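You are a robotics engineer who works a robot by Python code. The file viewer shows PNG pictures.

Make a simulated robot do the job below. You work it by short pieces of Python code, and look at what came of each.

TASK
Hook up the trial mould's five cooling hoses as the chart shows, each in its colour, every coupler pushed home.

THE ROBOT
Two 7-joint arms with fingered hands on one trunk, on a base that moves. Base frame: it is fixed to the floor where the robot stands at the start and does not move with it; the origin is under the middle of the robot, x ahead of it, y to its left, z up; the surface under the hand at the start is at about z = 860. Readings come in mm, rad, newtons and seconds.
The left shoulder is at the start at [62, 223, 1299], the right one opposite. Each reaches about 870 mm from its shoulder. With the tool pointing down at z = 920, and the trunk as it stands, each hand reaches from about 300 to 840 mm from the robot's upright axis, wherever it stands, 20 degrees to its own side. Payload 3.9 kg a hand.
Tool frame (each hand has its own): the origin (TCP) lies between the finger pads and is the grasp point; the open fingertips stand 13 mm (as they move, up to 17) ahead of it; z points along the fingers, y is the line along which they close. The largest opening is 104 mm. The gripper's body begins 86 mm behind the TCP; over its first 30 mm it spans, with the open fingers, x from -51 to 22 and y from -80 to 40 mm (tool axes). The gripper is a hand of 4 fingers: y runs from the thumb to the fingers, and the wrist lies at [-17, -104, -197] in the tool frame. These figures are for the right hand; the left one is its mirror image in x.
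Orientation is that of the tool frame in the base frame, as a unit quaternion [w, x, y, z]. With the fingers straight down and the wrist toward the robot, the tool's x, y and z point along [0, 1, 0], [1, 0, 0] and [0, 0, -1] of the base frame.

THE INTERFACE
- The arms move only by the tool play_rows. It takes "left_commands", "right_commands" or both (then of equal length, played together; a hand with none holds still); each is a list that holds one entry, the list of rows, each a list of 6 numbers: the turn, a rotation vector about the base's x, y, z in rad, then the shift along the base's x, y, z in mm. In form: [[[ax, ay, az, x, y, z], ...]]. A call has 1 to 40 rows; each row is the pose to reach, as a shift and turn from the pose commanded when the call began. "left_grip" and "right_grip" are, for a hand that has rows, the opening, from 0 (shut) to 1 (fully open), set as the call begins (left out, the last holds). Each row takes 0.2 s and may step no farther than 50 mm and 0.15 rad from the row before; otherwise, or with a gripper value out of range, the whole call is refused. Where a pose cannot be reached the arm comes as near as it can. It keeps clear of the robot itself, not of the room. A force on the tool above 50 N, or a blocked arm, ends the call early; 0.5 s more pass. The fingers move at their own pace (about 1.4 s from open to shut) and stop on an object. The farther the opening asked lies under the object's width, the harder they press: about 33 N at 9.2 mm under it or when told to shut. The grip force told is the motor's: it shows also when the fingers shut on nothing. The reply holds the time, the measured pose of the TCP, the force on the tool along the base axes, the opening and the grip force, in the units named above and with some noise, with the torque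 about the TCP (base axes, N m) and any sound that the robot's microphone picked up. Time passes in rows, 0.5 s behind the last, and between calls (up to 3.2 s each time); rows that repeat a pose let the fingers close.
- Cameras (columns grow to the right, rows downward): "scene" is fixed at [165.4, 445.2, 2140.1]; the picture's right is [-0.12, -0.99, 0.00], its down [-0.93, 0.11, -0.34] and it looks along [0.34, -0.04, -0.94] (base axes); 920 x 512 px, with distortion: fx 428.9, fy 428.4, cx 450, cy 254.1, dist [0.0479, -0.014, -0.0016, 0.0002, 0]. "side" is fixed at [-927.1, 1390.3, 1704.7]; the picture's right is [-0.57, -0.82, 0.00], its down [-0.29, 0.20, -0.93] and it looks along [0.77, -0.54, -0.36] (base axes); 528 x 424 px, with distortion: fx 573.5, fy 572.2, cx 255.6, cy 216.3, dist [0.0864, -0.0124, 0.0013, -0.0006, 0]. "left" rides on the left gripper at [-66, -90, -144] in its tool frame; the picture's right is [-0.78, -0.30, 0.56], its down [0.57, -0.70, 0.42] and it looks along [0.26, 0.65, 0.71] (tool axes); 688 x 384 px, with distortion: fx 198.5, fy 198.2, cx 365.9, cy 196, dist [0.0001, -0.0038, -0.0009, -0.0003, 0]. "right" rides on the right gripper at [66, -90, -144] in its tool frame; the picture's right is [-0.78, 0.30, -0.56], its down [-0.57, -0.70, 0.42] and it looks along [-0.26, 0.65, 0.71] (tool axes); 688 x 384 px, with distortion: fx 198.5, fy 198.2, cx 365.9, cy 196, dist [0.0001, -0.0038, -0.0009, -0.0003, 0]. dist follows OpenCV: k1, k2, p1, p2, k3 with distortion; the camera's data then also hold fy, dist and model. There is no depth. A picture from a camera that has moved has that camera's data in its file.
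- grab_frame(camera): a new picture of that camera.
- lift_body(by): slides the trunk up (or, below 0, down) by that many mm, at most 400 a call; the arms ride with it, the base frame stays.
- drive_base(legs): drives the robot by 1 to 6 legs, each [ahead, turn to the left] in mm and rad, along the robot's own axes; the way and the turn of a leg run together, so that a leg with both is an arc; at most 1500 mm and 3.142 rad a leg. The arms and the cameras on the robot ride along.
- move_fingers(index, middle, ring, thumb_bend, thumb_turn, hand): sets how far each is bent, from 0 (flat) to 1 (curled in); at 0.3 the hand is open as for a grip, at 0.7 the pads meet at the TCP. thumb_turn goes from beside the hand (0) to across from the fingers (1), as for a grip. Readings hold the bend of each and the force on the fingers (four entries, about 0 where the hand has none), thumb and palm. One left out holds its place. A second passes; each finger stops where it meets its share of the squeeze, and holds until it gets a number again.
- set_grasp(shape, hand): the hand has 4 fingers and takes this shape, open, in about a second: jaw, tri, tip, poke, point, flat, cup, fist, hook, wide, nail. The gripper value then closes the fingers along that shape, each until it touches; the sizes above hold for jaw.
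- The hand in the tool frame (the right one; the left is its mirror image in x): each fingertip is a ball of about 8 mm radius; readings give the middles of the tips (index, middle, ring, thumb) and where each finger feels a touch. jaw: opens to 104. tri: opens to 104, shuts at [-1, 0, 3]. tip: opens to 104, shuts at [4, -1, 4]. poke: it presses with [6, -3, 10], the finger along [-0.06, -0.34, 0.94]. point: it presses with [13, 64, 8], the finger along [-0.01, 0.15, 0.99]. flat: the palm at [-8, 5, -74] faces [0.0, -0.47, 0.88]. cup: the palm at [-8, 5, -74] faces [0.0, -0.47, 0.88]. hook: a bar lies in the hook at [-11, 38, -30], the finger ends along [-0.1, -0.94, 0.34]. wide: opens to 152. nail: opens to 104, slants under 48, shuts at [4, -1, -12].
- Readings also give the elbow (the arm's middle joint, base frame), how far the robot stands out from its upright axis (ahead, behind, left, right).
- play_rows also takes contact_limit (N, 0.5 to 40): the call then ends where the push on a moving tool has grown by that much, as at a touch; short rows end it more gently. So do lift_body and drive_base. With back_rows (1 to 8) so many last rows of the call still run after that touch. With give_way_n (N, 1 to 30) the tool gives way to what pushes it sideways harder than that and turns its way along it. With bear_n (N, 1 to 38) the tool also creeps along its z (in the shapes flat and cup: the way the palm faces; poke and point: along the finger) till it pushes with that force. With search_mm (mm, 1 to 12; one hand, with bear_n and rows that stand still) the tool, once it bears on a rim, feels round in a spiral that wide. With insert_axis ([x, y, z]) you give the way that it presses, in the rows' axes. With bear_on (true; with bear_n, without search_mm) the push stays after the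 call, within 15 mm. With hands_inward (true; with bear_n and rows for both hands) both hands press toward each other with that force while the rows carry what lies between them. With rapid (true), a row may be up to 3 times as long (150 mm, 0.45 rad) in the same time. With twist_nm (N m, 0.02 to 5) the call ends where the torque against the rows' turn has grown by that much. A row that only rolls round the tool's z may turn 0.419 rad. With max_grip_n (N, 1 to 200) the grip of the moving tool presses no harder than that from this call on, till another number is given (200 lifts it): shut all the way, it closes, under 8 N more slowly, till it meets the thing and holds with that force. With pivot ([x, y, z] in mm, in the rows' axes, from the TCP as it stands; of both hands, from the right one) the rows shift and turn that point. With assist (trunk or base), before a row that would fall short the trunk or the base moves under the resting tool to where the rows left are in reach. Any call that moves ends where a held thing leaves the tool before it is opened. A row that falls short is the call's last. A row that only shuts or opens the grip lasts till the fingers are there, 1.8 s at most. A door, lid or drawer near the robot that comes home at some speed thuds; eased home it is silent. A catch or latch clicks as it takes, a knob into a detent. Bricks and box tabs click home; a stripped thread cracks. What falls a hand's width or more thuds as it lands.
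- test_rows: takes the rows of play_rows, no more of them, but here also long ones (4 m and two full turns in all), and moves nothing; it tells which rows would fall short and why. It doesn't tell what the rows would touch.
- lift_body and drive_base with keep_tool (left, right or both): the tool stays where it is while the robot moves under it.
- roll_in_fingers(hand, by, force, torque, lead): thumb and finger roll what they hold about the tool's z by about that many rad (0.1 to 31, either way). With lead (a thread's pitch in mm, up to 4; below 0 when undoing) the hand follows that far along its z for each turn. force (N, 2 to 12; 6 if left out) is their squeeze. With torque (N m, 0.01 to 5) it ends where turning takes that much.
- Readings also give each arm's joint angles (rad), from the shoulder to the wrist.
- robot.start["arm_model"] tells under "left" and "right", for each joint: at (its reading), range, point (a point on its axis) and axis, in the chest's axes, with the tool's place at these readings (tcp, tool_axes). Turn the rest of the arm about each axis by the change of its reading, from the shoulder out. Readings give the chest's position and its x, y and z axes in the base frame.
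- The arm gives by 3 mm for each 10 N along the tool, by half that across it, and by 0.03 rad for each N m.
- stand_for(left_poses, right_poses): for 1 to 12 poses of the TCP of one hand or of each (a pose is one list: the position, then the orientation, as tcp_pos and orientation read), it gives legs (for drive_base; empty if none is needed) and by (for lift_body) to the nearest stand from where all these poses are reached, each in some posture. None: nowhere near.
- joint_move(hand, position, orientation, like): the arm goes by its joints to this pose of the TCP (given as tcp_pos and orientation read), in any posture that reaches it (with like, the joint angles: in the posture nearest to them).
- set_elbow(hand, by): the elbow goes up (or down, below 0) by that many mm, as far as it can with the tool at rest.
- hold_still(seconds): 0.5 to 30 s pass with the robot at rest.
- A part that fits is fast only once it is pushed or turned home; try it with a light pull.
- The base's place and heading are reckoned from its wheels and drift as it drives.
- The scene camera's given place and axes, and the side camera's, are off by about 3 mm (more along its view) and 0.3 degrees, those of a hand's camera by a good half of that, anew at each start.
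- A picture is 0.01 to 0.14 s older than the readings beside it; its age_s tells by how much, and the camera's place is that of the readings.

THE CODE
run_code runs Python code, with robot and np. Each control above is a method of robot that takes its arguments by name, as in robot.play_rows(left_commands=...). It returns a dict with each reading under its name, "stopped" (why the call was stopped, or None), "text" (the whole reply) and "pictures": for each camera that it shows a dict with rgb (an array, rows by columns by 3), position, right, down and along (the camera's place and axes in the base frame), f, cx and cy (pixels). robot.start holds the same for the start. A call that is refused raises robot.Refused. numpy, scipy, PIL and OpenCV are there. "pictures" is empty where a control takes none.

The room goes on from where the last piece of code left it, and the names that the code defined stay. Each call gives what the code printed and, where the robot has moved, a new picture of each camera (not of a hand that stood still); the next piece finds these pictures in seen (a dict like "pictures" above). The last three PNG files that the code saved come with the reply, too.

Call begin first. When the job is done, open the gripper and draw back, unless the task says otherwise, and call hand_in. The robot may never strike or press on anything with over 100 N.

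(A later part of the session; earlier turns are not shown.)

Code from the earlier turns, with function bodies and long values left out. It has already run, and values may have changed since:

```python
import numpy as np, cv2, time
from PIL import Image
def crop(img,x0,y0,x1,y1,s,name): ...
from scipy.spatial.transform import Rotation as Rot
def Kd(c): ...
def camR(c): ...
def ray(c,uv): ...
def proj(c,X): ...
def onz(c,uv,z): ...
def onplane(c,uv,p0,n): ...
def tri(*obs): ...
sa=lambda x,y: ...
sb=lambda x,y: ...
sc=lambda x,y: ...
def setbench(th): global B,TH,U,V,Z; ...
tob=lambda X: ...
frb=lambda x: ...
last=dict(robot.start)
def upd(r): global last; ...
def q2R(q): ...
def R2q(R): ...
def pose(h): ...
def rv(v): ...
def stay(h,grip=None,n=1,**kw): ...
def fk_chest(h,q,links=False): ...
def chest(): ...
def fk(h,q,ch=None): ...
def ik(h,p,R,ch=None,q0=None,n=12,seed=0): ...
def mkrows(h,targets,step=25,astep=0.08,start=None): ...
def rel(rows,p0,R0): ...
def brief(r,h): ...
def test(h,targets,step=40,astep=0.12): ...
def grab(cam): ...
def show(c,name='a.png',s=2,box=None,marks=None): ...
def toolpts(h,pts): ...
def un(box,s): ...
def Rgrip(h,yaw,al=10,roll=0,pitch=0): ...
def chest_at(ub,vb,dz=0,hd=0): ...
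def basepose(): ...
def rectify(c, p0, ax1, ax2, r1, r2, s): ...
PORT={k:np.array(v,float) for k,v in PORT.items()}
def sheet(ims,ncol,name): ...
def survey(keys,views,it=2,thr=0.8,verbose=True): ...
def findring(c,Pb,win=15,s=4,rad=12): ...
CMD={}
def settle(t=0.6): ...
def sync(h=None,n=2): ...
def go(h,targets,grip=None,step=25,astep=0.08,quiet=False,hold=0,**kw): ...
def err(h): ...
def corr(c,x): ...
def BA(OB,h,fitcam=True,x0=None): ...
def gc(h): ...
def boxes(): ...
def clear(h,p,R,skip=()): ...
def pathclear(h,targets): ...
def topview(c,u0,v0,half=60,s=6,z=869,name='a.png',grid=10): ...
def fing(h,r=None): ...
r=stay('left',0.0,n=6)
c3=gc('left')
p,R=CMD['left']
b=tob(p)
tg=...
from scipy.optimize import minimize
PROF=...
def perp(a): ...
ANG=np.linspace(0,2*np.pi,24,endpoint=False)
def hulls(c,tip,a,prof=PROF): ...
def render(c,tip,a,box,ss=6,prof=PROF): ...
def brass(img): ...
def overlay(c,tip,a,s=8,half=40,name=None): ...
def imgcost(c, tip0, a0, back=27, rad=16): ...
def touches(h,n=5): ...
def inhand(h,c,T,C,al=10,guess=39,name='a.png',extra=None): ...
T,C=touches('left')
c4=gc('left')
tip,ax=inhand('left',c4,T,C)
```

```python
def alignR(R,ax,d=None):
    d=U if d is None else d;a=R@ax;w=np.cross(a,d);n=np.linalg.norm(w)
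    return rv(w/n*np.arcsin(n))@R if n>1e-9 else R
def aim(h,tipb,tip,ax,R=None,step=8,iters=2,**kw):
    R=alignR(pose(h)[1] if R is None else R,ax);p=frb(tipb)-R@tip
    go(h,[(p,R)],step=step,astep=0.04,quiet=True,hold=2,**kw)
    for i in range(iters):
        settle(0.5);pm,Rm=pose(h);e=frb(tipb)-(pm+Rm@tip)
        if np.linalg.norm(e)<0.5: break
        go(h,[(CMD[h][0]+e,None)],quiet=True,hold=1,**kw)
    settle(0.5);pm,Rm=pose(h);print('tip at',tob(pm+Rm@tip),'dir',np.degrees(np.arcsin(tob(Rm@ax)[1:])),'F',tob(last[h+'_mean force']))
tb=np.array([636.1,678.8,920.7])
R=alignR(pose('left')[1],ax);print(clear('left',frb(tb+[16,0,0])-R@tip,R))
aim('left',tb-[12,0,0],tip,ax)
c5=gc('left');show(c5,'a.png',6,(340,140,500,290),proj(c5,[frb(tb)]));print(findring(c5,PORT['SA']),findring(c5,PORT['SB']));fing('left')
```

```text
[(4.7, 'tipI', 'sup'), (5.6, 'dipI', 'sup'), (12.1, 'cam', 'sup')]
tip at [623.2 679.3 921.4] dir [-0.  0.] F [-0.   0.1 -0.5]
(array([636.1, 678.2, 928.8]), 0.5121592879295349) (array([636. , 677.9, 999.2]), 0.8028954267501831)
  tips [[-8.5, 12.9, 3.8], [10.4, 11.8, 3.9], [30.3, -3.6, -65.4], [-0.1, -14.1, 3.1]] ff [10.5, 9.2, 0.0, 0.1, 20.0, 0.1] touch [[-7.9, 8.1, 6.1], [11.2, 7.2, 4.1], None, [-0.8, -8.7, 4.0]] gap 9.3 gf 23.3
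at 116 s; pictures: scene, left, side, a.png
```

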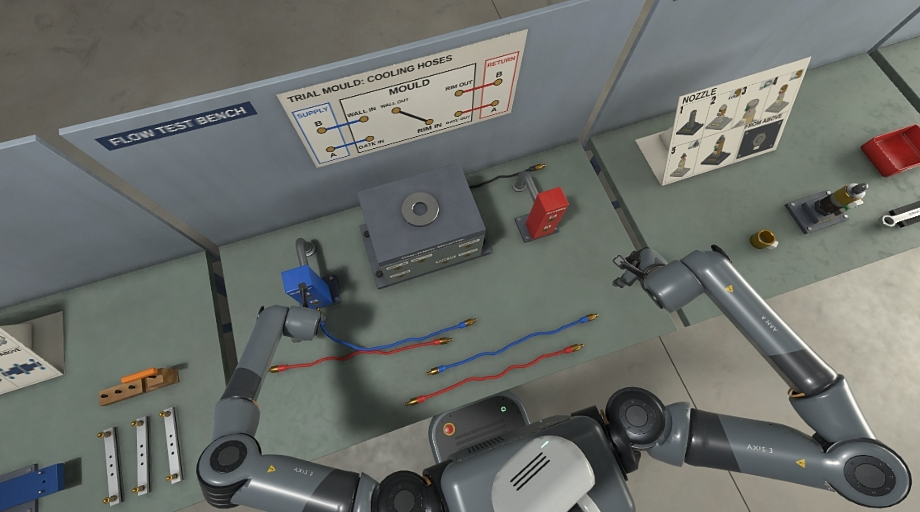

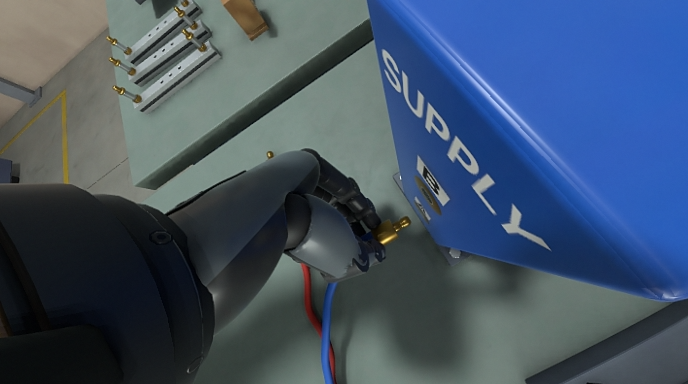

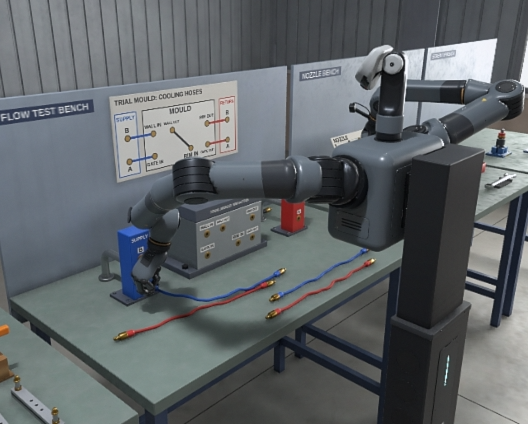

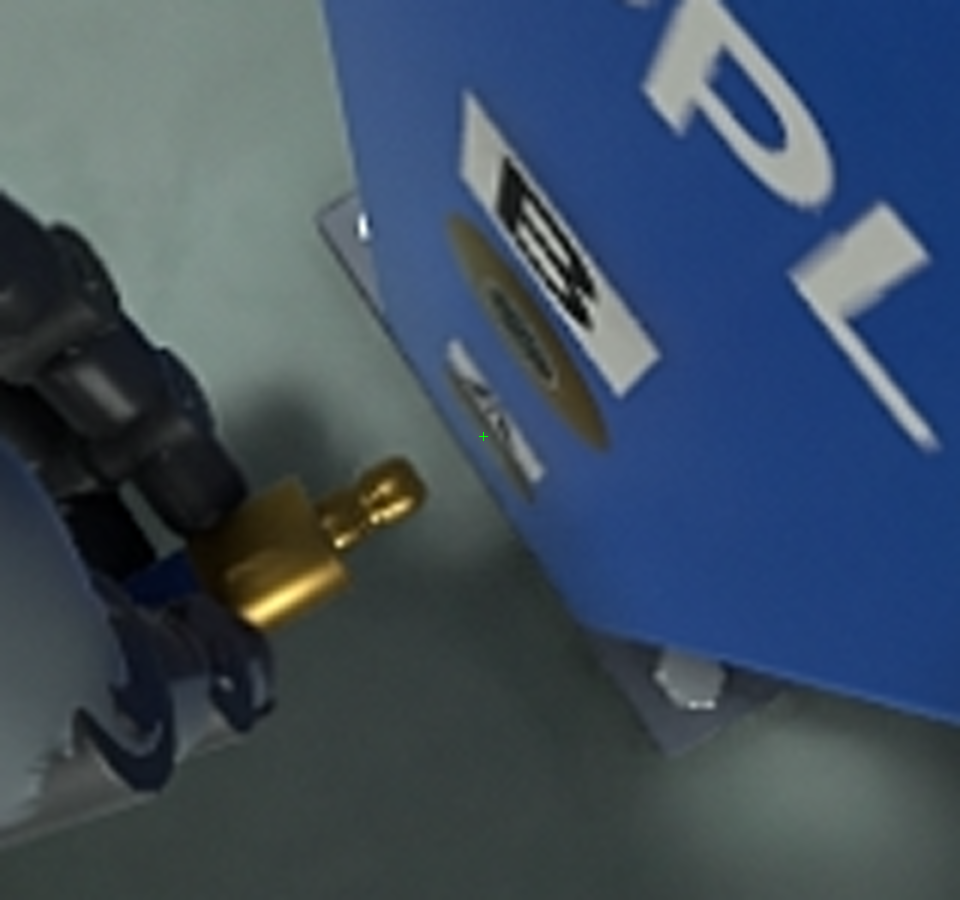

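```python
def tipnow(h,tip):
    p,R=pose(h);return tob(p+R@tip)
def st(h,tip):
    settle(0.5);print('   tip',tipnow(h,tip),'F',tob(last[h+'_mean force']),'T',np.round(tob(last[h+'_torque']),2).tolist(),'gap',last[h+'_finger_gap'],'gf',last[h+'_grip_force'])
go('left',[(CMD['left'][0]+frb([27,-0.5,-0.5]),None)],step=1.5,contact_limit=4);st('left',tip);fing('left')
c6=gc('left');show(c6,'a.png',6,(340,140,500,290))
```

```text
[left] t=119.1 uvz=[598.9 680.9 924.9] F=[-1.5  1.   0. ] gap=9.4 gf=33.3 stop=stopped in row 12 (left hand): the force on the tool changed by as much as was asked; the commanded pose now lies on the row's line, as far along as the tool got stopped in row 12 (left hand): the force on the tool changed by as much as was asked; the commanded pose now lies on the row's line, as far along as the tool got
   tip [637.6 678.  920.6] F [-1.9  0.3 -0.2] T [-0.04, -0.0, 0.01] gap 9.7 gf 23.2
  tips [[-8.0, 13.0, 2.7], [11.3, 12.3, 3.0], [30.2, -3.8, -65.3], [-0.1, -14.1, 3.1]] ff [11.0, 10.0, 0.0, 0.1, 21.8, 0.1] touch [[-7.7, 8.3, 4.9], [10.9, 6.8, 3.1], None, [-0.3, -9.5, 4.6]] gap 9.7 gf 23.2
at 120 s; pictures: scene, left, side, a.png
```

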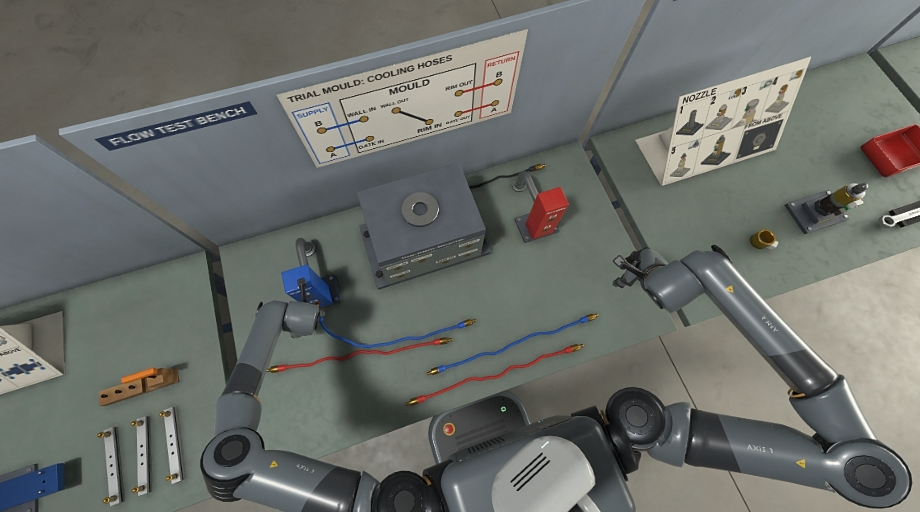

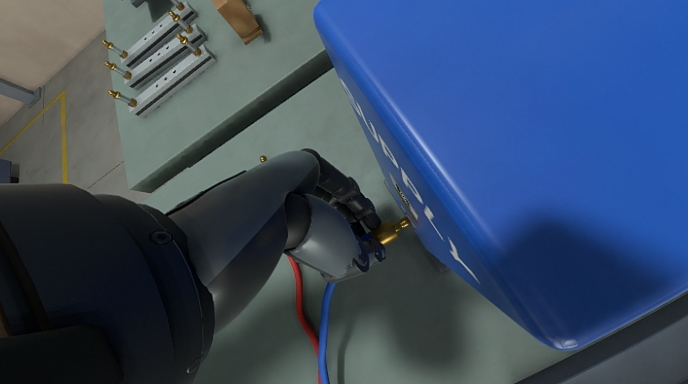

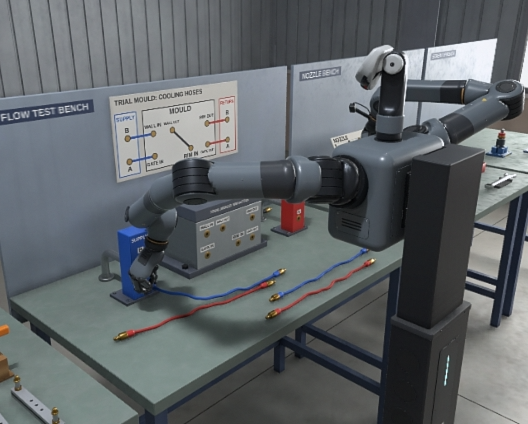

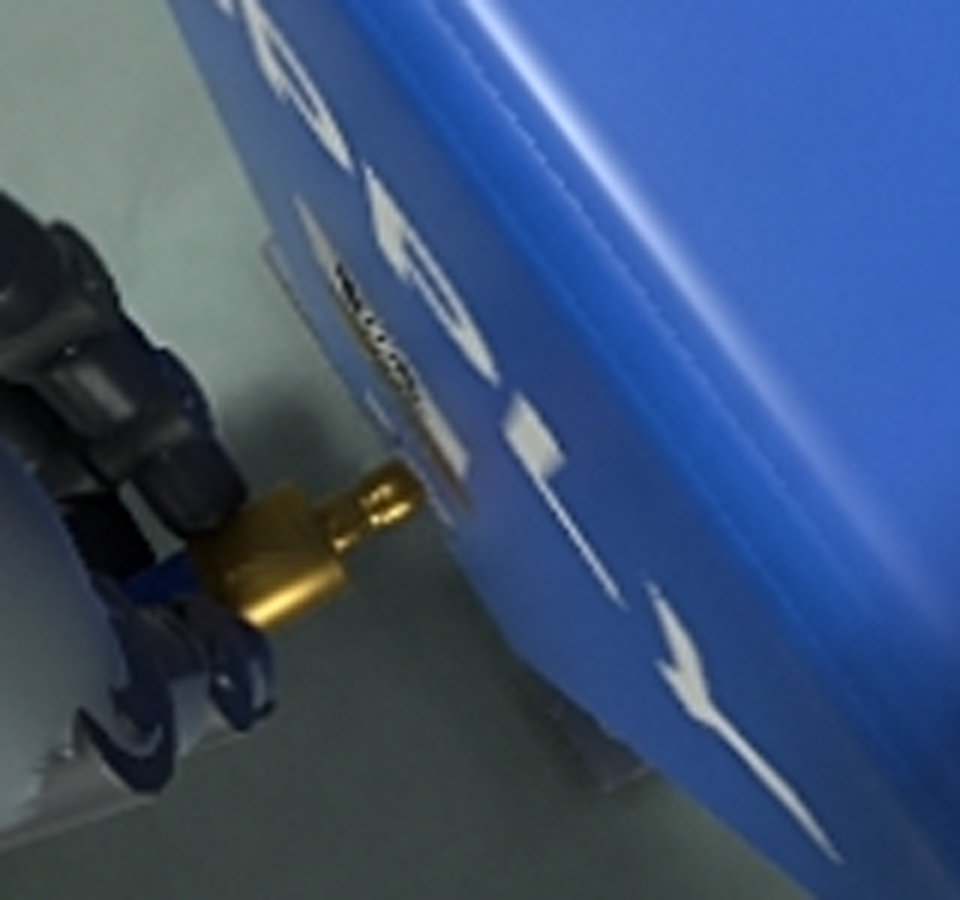

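```python
def search(h,tip,n=15,mm=4,rows=10):
    r=upd(robot.play_rows(**{h+'_commands':[[[0,0,0,0,0,0]]*rows]},bear_n=n,search_mm=mm,insert_axis=U.tolist()));CMD[h]=None
    brief(r,h);st(h,tip);fing(h);return r
r=search('left',tip)
c6=gc('left');show(c6,'a.png',6,(340,140,500,290))
```

```text
[left] t=122.3 uvz=[600.4 679.7 927.3] F=[-4.   0.2  0.2] gap=0.0 gf=16.9 stop=stopped in row 10 (left hand): the held thing left the tool; the commanded pose is now the measured one the left tool went since the first touch: [2.3, -0.4, 1.1] stopped in row 10 (left hand): the held thing left the tool; the commanded pose is now the measured one
   tip [639.1 677.6 921.8] F [ 0.3 -0.4  0.1] T [-0.02, -0.02, 0.02] gap 0.0 gf 33.3
  tips [[-6.7, 6.2, 3.6], [11.5, 0.9, 3.4], [30.2, -6.3, -59.8], [-0.2, -0.7, 2.6]] ff [0.0, 0.0, 0.0, 0.1, 0.0, 0.0] touch [[-7.7, 8.3, 4.9], [10.9, 6.8, 3.1], None, [-0.3, -9.5, 4.6]] gap 0.0 gf 33.3
at 124 s; pictures: scene, left, side, a.png
```

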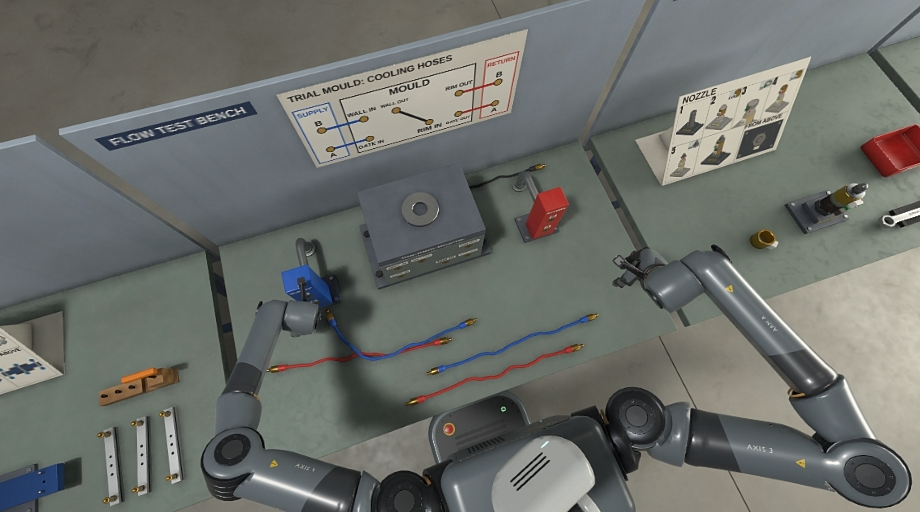

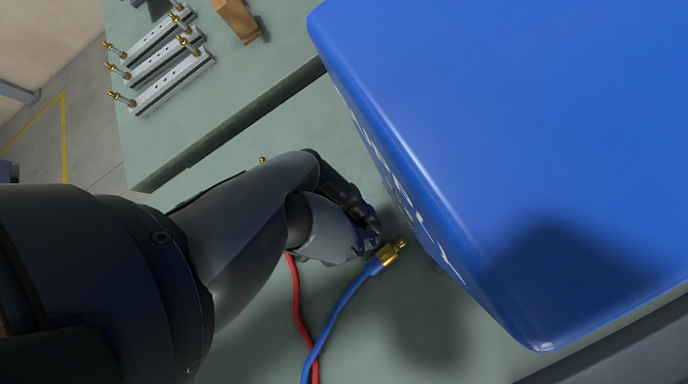

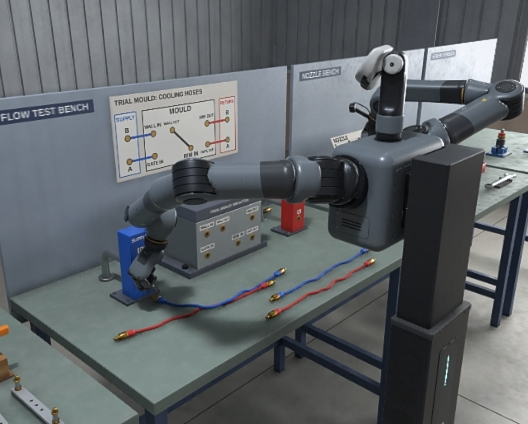

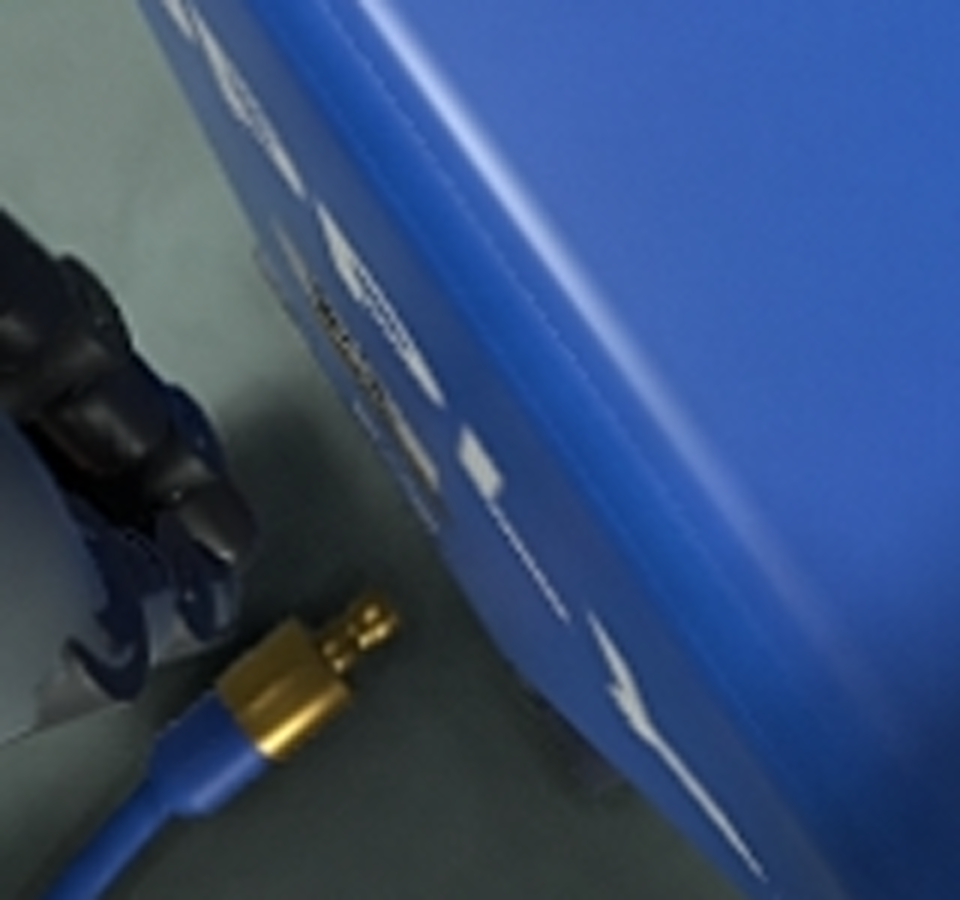

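```python
sync('left')
go('left',[(CMD['left'][0]+frb([-50,0,20]),None),(frb([480,600,1050]),Rgrip('left',-20,10,10))],grip=0.3)
# right hand, index side toward the left camera
def camtool(h):
    c=robot.start['pictures'][h];p=np.array(robot.start[h+'_tcp_pos']);R=q2R(robot.start[h+'_orientation'])
    return R.T@(c['position']-p),R.T@camR(c)
CT={h:camtool(h) for h in ['left','right']}
def fakecam(h,p,R):
    c=dict(robot.start['pictures'][h]);c['position']=p+R@CT[h][0];c['right'],c['down'],c['along']=(R@CT[h][1]).T;return c
pl_,Rl_=frb([470,480,1030]),Rgrip('left',-90,25,0)
fc=fakecam('left',pl_,Rl_);print(tob(fc['position']))
pr_,Rr_=frb([400,300,1060]),Rgrip('right',90,35,0)
print(proj(fc,[pr_,pr_+Rr_@[0,40,-70],pr_+Rr_@[0,-40,-50]]),Rr_.T@(fc['position']-pr_),tob(pr_+Rr_@[66,-90,-144]))
test('left',[(pl_,Rl_)]);test('right',[(pr_,Rr_)])
```

```text
[left] t=129.5 uvz=[ 480.3  600.5 1049.6] F=[ 0.3  0.3 -0.4] gap=30.9 gf=0.1 stop=None
[ 379.3  481.8 1187.6]
[[664.  201.7]
 [719.1  66.7]
 [727.6 188.2]] [222.1 -20.7  -0.3] [ 310.   271.5 1215.8]
every row is in reach
left fingertips at the last pose, as now bent (base frame): [[386.0, 560.0, 1031.0], [382.0, 578.0, 1023.0], [344.0, 613.0, 1067.0], [338.0, 559.0, 1028.0]]
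right hand would fall short: row 3, 4, 5, 6, 7, 8, 9, 10 (row 3: joint 2, 4 at its end (1 is at the shoulder); short by 39.0 mm and 0.105 rad; another posture of the arm reaches the last pose; with assist the robot looks for a place from which the rows are in reach)
right fingertips at the last pose, as now bent (base frame): [[351.0, 391.0, 1063.0], [354.0, 375.0, 1051.0], [335.0, 321.0, 1088.0], [306.0, 373.0, 1058.0]]
at 130 s; pictures: scene, left, side
```

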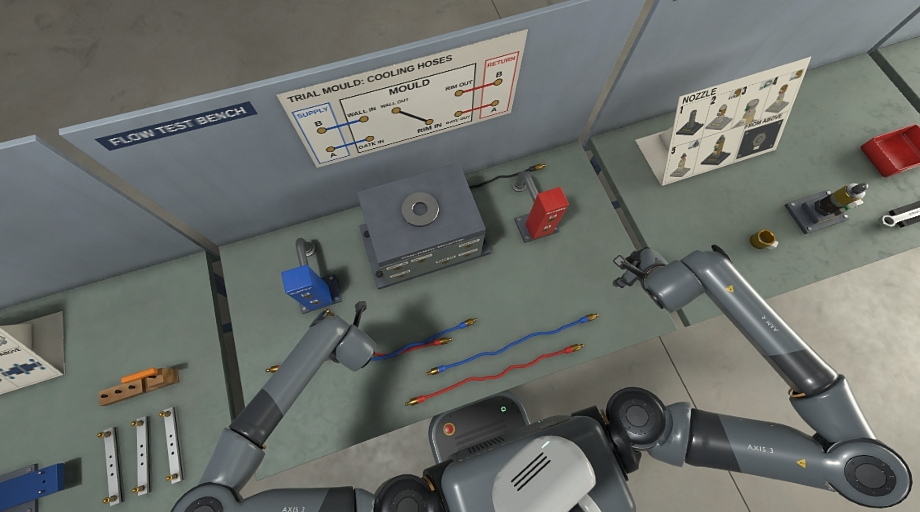

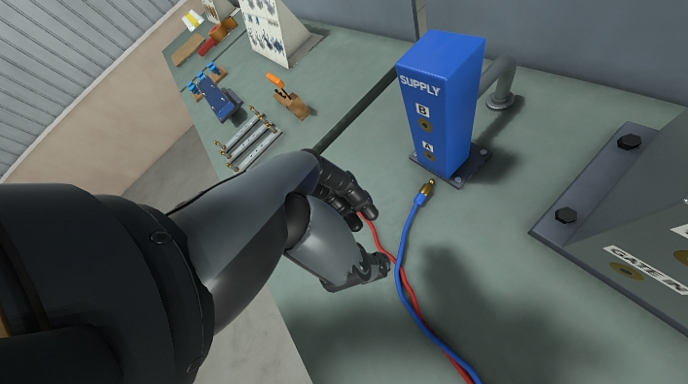

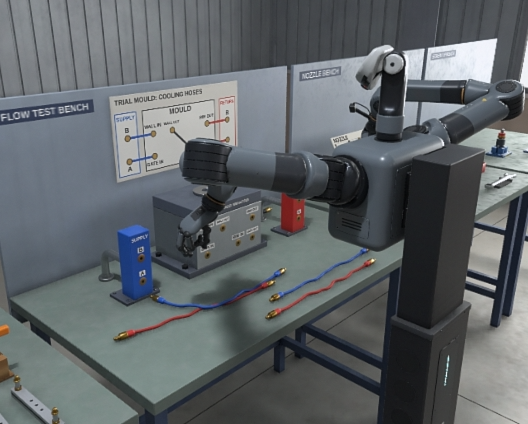

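```python
pl_,Rl_=frb([540,430,1010]),Rgrip('left',-90,35,0)
fc=fakecam('left',pl_,Rl_);print(tob(fc['position']))
pr_,Rr_=frb([450,310,1060]),Rgrip('right',90,30,0)
print(proj(fc,[pr_,pr_+Rr_@[0,40,-70],pr_+Rr_@[0,-40,-50]]),Rr_.T@(fc['position']-pr_),tob(pr_+Rr_@[66,-90,-144]))
tl=[(frb([520,520,1030]),Rgrip('left',-50,25,0)),(pl_,Rl_)];tr=[(frb([500,0,1100]),Rgrip('right',30,15,0)),(frb([480,200,1060]),Rgrip('right',70,25,0)),(pr_,Rr_)]
test('left',tl);test('right',tr);pathclear('left',tl);pathclear('right',tr)
```

```text
[ 449.3  459.1 1164.9]
[[628.5 263.2]
 [696.8 114.8]
 [698.4 249.9]] [181.6  -0.7 -16.3] [ 360.   295.2 1217.7]
every row is in reach
left fingertips at the last pose, as now bent (base frame): [[464.0, 526.0, 1013.0], [461.0, 542.0, 1001.0], [422.0, 583.0, 1038.0], [417.0, 524.0, 1009.0]]
every row is in reach
right fingertips at the last pose, as now bent (base frame): [[398.0, 411.0, 1062.0], [401.0, 394.0, 1052.0], [381.0, 343.0, 1093.0], [353.0, 393.0, 1058.0]]
min clearance ((30.0, 'pipI', 'mould'), [540.0, 430.0, 1010.0])
min clearance ((95.3, 'pipI', 'mould'), [481.0, 190.0, 1062.0])
at 130 s; pictures: scene, side
```

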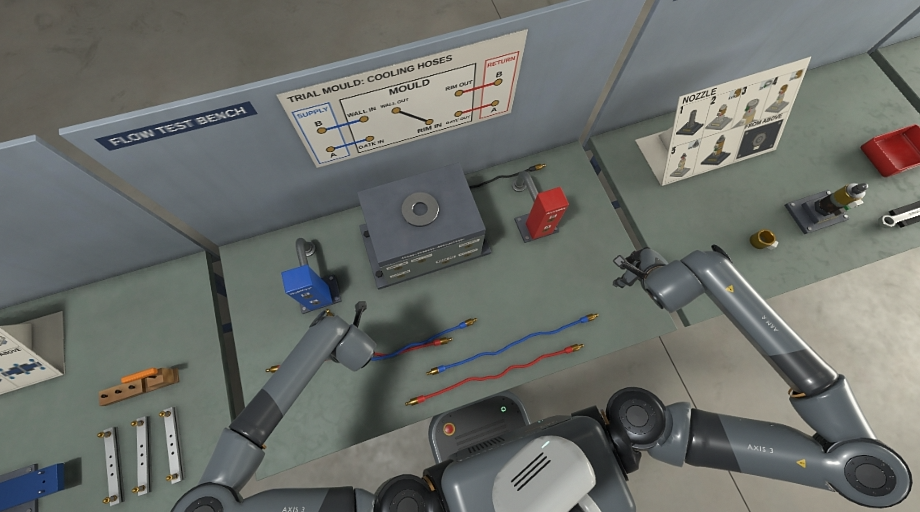

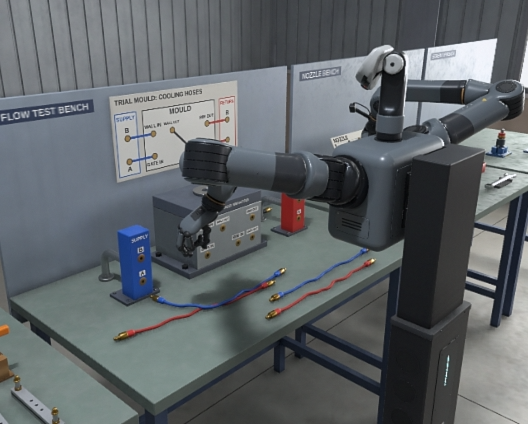

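```python
tl[-1]=(frb([530,430,1010]),Rgrip('left',-90,45,0));tr[-1]=(frb([455,320,1040]),Rgrip('right',90,40,0))
go('left',tl);go('right',tr)
def sideview(c,h,x=5,s=4,lab=''):
    p,R=pose(h);im=rectify(c,p+R@[x,0,0],R[:,1],R[:,2],(-55,70),(-85,25),s)
    for a in range(-50,70,10):
        for b in range(-80,25,10): cv2.circle(im,(int((a+55)*s),int((b+85)*s)),1,(255,255,0) if (a or b) else (255,0,255),-1)
    for t in last[h+'_fingertips']: cv2.drawMarker(im,(int((t[1]+55)*s),int((t[2]+85)*s)),(0,255,0),0,7,1)
    cv2.putText(im,lab,(5,15),0,.5,(255,255,255));return im
ims=[]
for sh,g in [('tri',0.17),('tri',0.1),('nail',0.17),('nail',0.08),('hook',0.3),('hook',0.0)]:
    if last['right_shape']!=sh: upd(robot.set_grasp(shape=sh,hand='right'))
    stay('right',g,n=3);settle();c=gc('left');ims.append(cv2.convertScaleAbs(sideview(c,'right',lab=f'{sh} {g}'),alpha=1.5));print(sh,g,last['right_bend'],last['right_fingertips'])
sheet(ims,3,'a.png')
```

```text
[left] t=134.3 uvz=[ 530.8  428.5 1010.6] F=[ 0.5 -0.8  0.3] gap=30.9 gf=0.0 stop=None
[right] t=139.2 uvz=[ 454.6  321.2 1039. ] F=[-0.6 -0.1 -0.1] gap=29.5 gf=0.1 stop=None
tri 0.17 [0.63, 0.64, 0.95, 0.64, 1.0] [[7.9, 16.1, 3.8], [-11.0, 16.6, 3.2], [-30.1, -6.7, -54.0], [0.6, -18.5, 2.6]]
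tri 0.1 [0.67, 0.66, 0.95, 0.66, 1.0] [[7.6, 12.7, 4.0], [-10.9, 13.1, 4.5], [-30.1, -6.7, -54.0], [-0.6, -13.8, 3.8]]
nail 0.17 [0.73, 0.93, 0.95, 0.5, 1.0] [[8.9, 16.5, -12.8], [-10.6, -3.9, -45.7], [-30.1, -6.7, -54.0], [1.3, -18.2, -13.2]]
nail 0.08 [0.74, 0.93, 0.95, 0.5, 1.0] [[8.2, 10.9, -11.7], [-10.5, -3.2, -45.5], [-30.1, -6.7, -54.0], [0.2, -12.8, -13.0]]
hook 0.3 [0.86, 0.84, 0.85, 0.79, 0.13] [[9.4, 7.7, -40.1], [-10.8, 9.4, -36.0], [-31.5, 4.2, -41.4], [49.5, 46.6, -42.5]]
hook 0.0 [1.0, 1.0, 1.0, 0.82, 0.14] [[8.6, 2.4, -59.1], [-9.8, 1.4, -57.6], [-30.6, -0.1, -60.7], [40.2, 52.6, -43.4]]
at 155 s; pictures: scene, right, left, side, a.png
```

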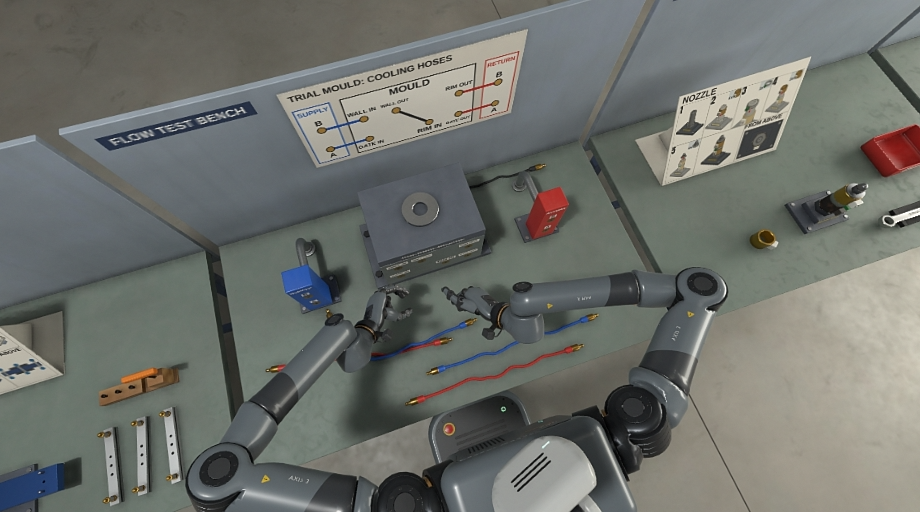

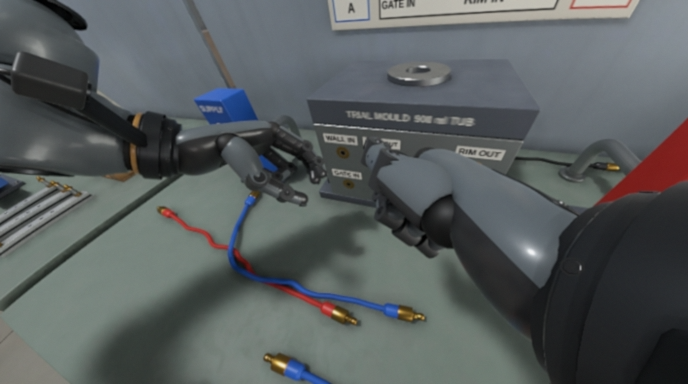

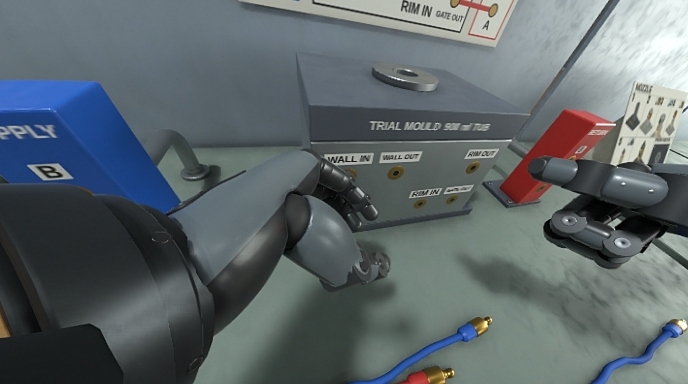

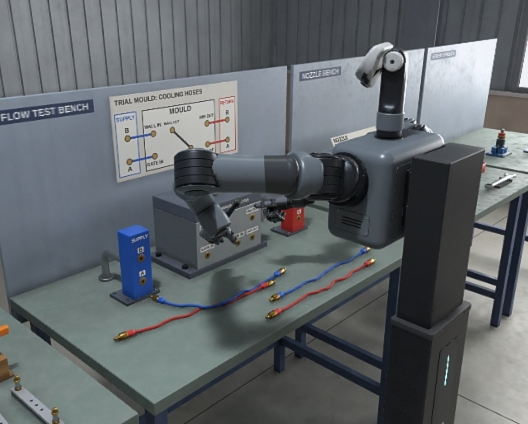

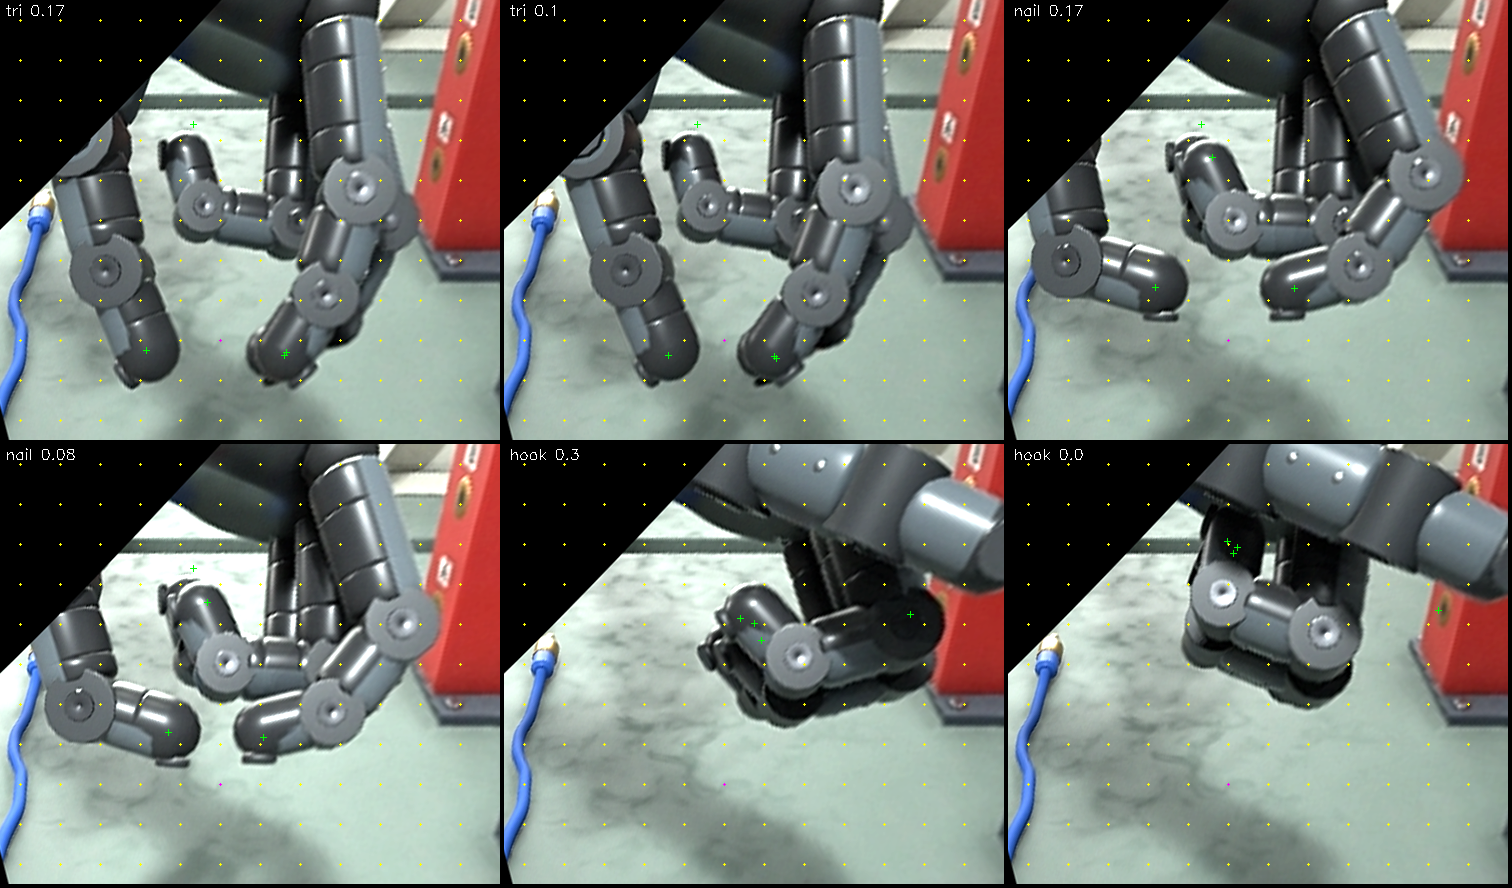

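```python
go('right',[(frb([440,230,1060]),None)])
upd(robot.set_grasp(shape='tri',hand='right'));stay('right',0.3)
tg=[(frb([500,520,1020]),Rgrip('left',-50,20,0)),(frb([545,655,960]),Rgrip('left',0,4,0)),(frb([560,660,925]),Rgrip('left',0,4,0))]
pathclear('left',tg);go('left',tg,grip=0.4);settle(0.8);c1=gc('left')
def ontable(c,tipb,yaw,z=869.5,name='b.png',back=34):
    x=np.array([tipb[0],tipb[1],yaw],float)
    mk=lambda x:(frb([x[0],x[1],z]),frb([np.cos(np.radians(x[2])),np.sin(np.radians(x[2])),0]))
    for it in range(3):
        f=imgcost(c,*mk(x),back=back,rad=18)
        o=minimize(lambda x:f(*mk(x)),x,method='Nelder-Mead',options={'initial_simplex':np.vstack([x,x+np.diag([3,3,6])]),'xatol':.05,'fatol':.05});x=o.x
    print('on table: tip',x[:2],'yaw %.1f cost %.1f'%(x[2],o.fun));overlay(c,*mk(x),name=name);return x
topview(c1,580,650)
```

```text
[right] t=156.1 uvz=[ 440.6  228.7 1058. ] F=[-0.5  0.   0.2] gap=0.0 gf=33.4 stop=None
min clearance ((41.7, 'pipI', 'mould'), [529.0, 434.0, 1010.0])
[left] t=164.7 uvz=[556.8 660.4 925.2] F=[-0.4 -0.   0. ] gap=39.9 gf=0.0 stop=None
at 166 s; pictures: scene, right, left, side, a.png
```

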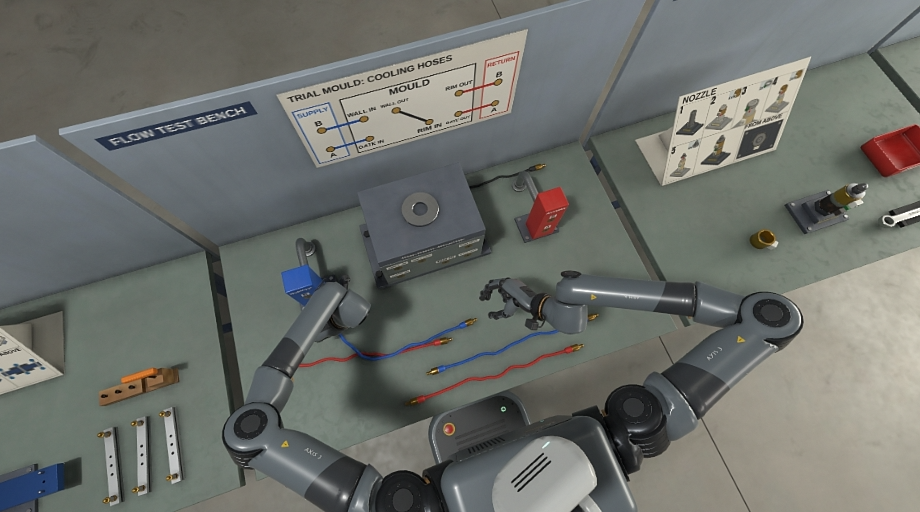

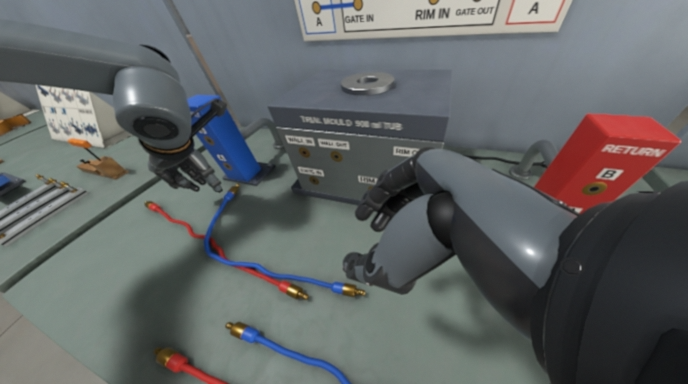

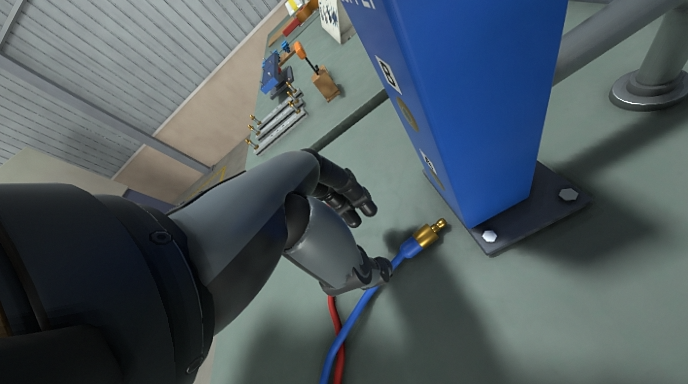

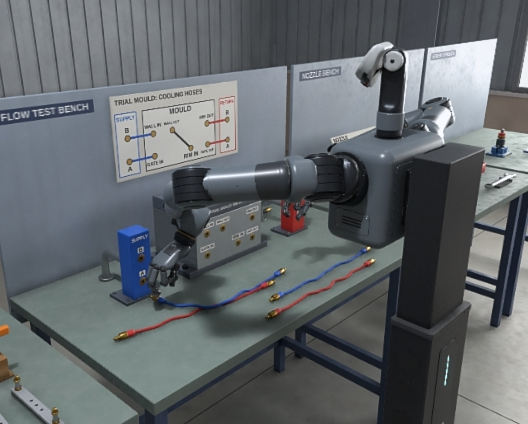

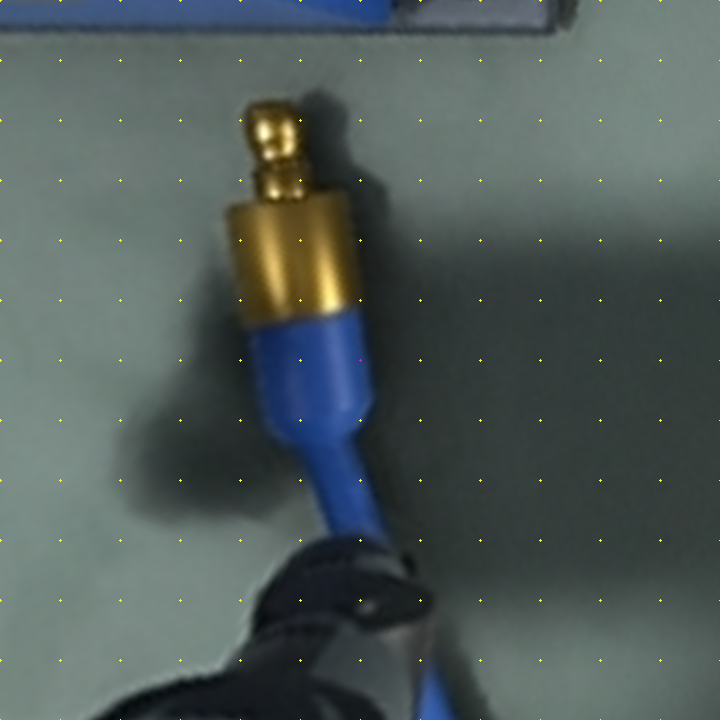

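```python
def precise(h,p,R,step=10,tol=0.5,iters=2):
    go(h,[(p,R)],step=step,quiet=True,hold=2)
    for i in range(iters):
        settle(0.5);pm,Rm=pose(h);e=p-pm;w=Rot.from_matrix(R@Rm.T).as_rotvec()
        if np.linalg.norm(e)<tol and np.linalg.norm(w)<0.01: break
        go(h,[(CMD[h][0]+e,rv(w)@CMD[h][1])],quiet=True,hold=1)
    CMD[h]=(p,R)
def upd(r):
    for h in ('left','right'):
        for k in ('_touch','_mean force'):
            if h+'_tcp_pos' in r: last.pop(h+k,None)
    for k,v in r.items():
        if k!='pictures': last[k]=v
    return r
def descend(h,x,al=4,back=38,dy=0.5,zh=886,yawoff=0):
    d=np.array([np.cos(np.radians(x[2])),np.sin(np.radians(x[2])),0]);R=Rgrip(h,x[2]+yawoff,al,0)
    p=frb(np.array([x[0],x[1],zh])-d*back)+R[:,1]*dy
    print(clear(h,p-[0,0,zh-872],R))
    pz=p.copy();pz[2]=max(pose(h)[0][2],zh)
    go(h,[(pz,R)],quiet=True,step=12);precise(h,p,R)
    go(h,[(p-[0,0,zh-866],R)],step=1.5,contact_limit=3,quiet=True);settle(0.5);brief(last,h);fing(h)
def shut(h,bear=3):
    r=upd(robot.play_rows(**{h+'_commands':[[[0,0,0,0,0,0]]*3],h+'_grip':0.22}))
    r=upd(robot.play_rows(**{h+'_commands':[[[0,0,0,0,0,0]]*6],h+'_grip':0.2},bear_n=bear));brief(r,h);fing(h)
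    r=upd(robot.play_rows(**{h+'_commands':[[[0,0,0,0,0,0]]*8],h+'_grip':0.0}));brief(r,h);fing(h);CMD[h]=None
x=ontable(c1,[623.3,664.8],8.7)
descend('left',x);shut('left')
c3=gc('left');show(c3,'a.png',6,(320,160,460,290))
```

```text
on table: tip [623.1 664.6] yaw 9.4 cost 6.3
[(29.8, 'thenar', 'sup'), (33.3, 'palm', 'sup'), (36.3, 'mcpT', 'sup')]
[left] t=173.9 uvz=[585.7 656.6 874.2] F=[-0.2 -0.3  1.5] gap=41.0 gf=0.0 stop=None
  tips [[-9.4, 27.9, 3.9], [11.1, 28.2, 3.5], [30.0, -7.5, -53.8], [-0.2, -29.1, 2.9]] ff [0.1, 1.8, 0.0, 0.0, 0.0, 0.0] touch [None, [16.0, 26.9, 13.1], None, None] gap 41.0 gf 0.0
[left] t=177.0 uvz=[585.5 657.3 872.1] F=[-0.3  0.1  2.5] gap=19.8 gf=0.1 stop=None
  tips [[-8.6, 16.6, 3.2], [10.9, 15.1, 2.5], [29.0, -6.3, -60.8], [-0.3, -16.8, 1.8]] ff [0.1, 3.6, 0.1, 0.0, 0.0, 0.0] touch [None, [16.6, 11.4, 10.6], None, None] gap 19.8 gf 0.1
[left] t=178.8 uvz=[585.6 657.3 872.1] F=[-0.   0.6  3.2] gap=10.8 gf=33.0 stop=None
  tips [[-8.2, 13.6, 4.5], [11.5, 12.7, 2.8], [29.9, -5.0, -65.0], [0.4, -13.2, 1.8]] ff [16.2, 17.0, 0.1, 0.1, 31.1, 0.1] touch [[-8.4, 9.8, 3.6], [12.8, 8.3, 3.5], None, [-0.2, -7.8, 2.9]] gap 10.8 gf 33.0
at 179 s; pictures: scene, left, side, b.png, a.png
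```

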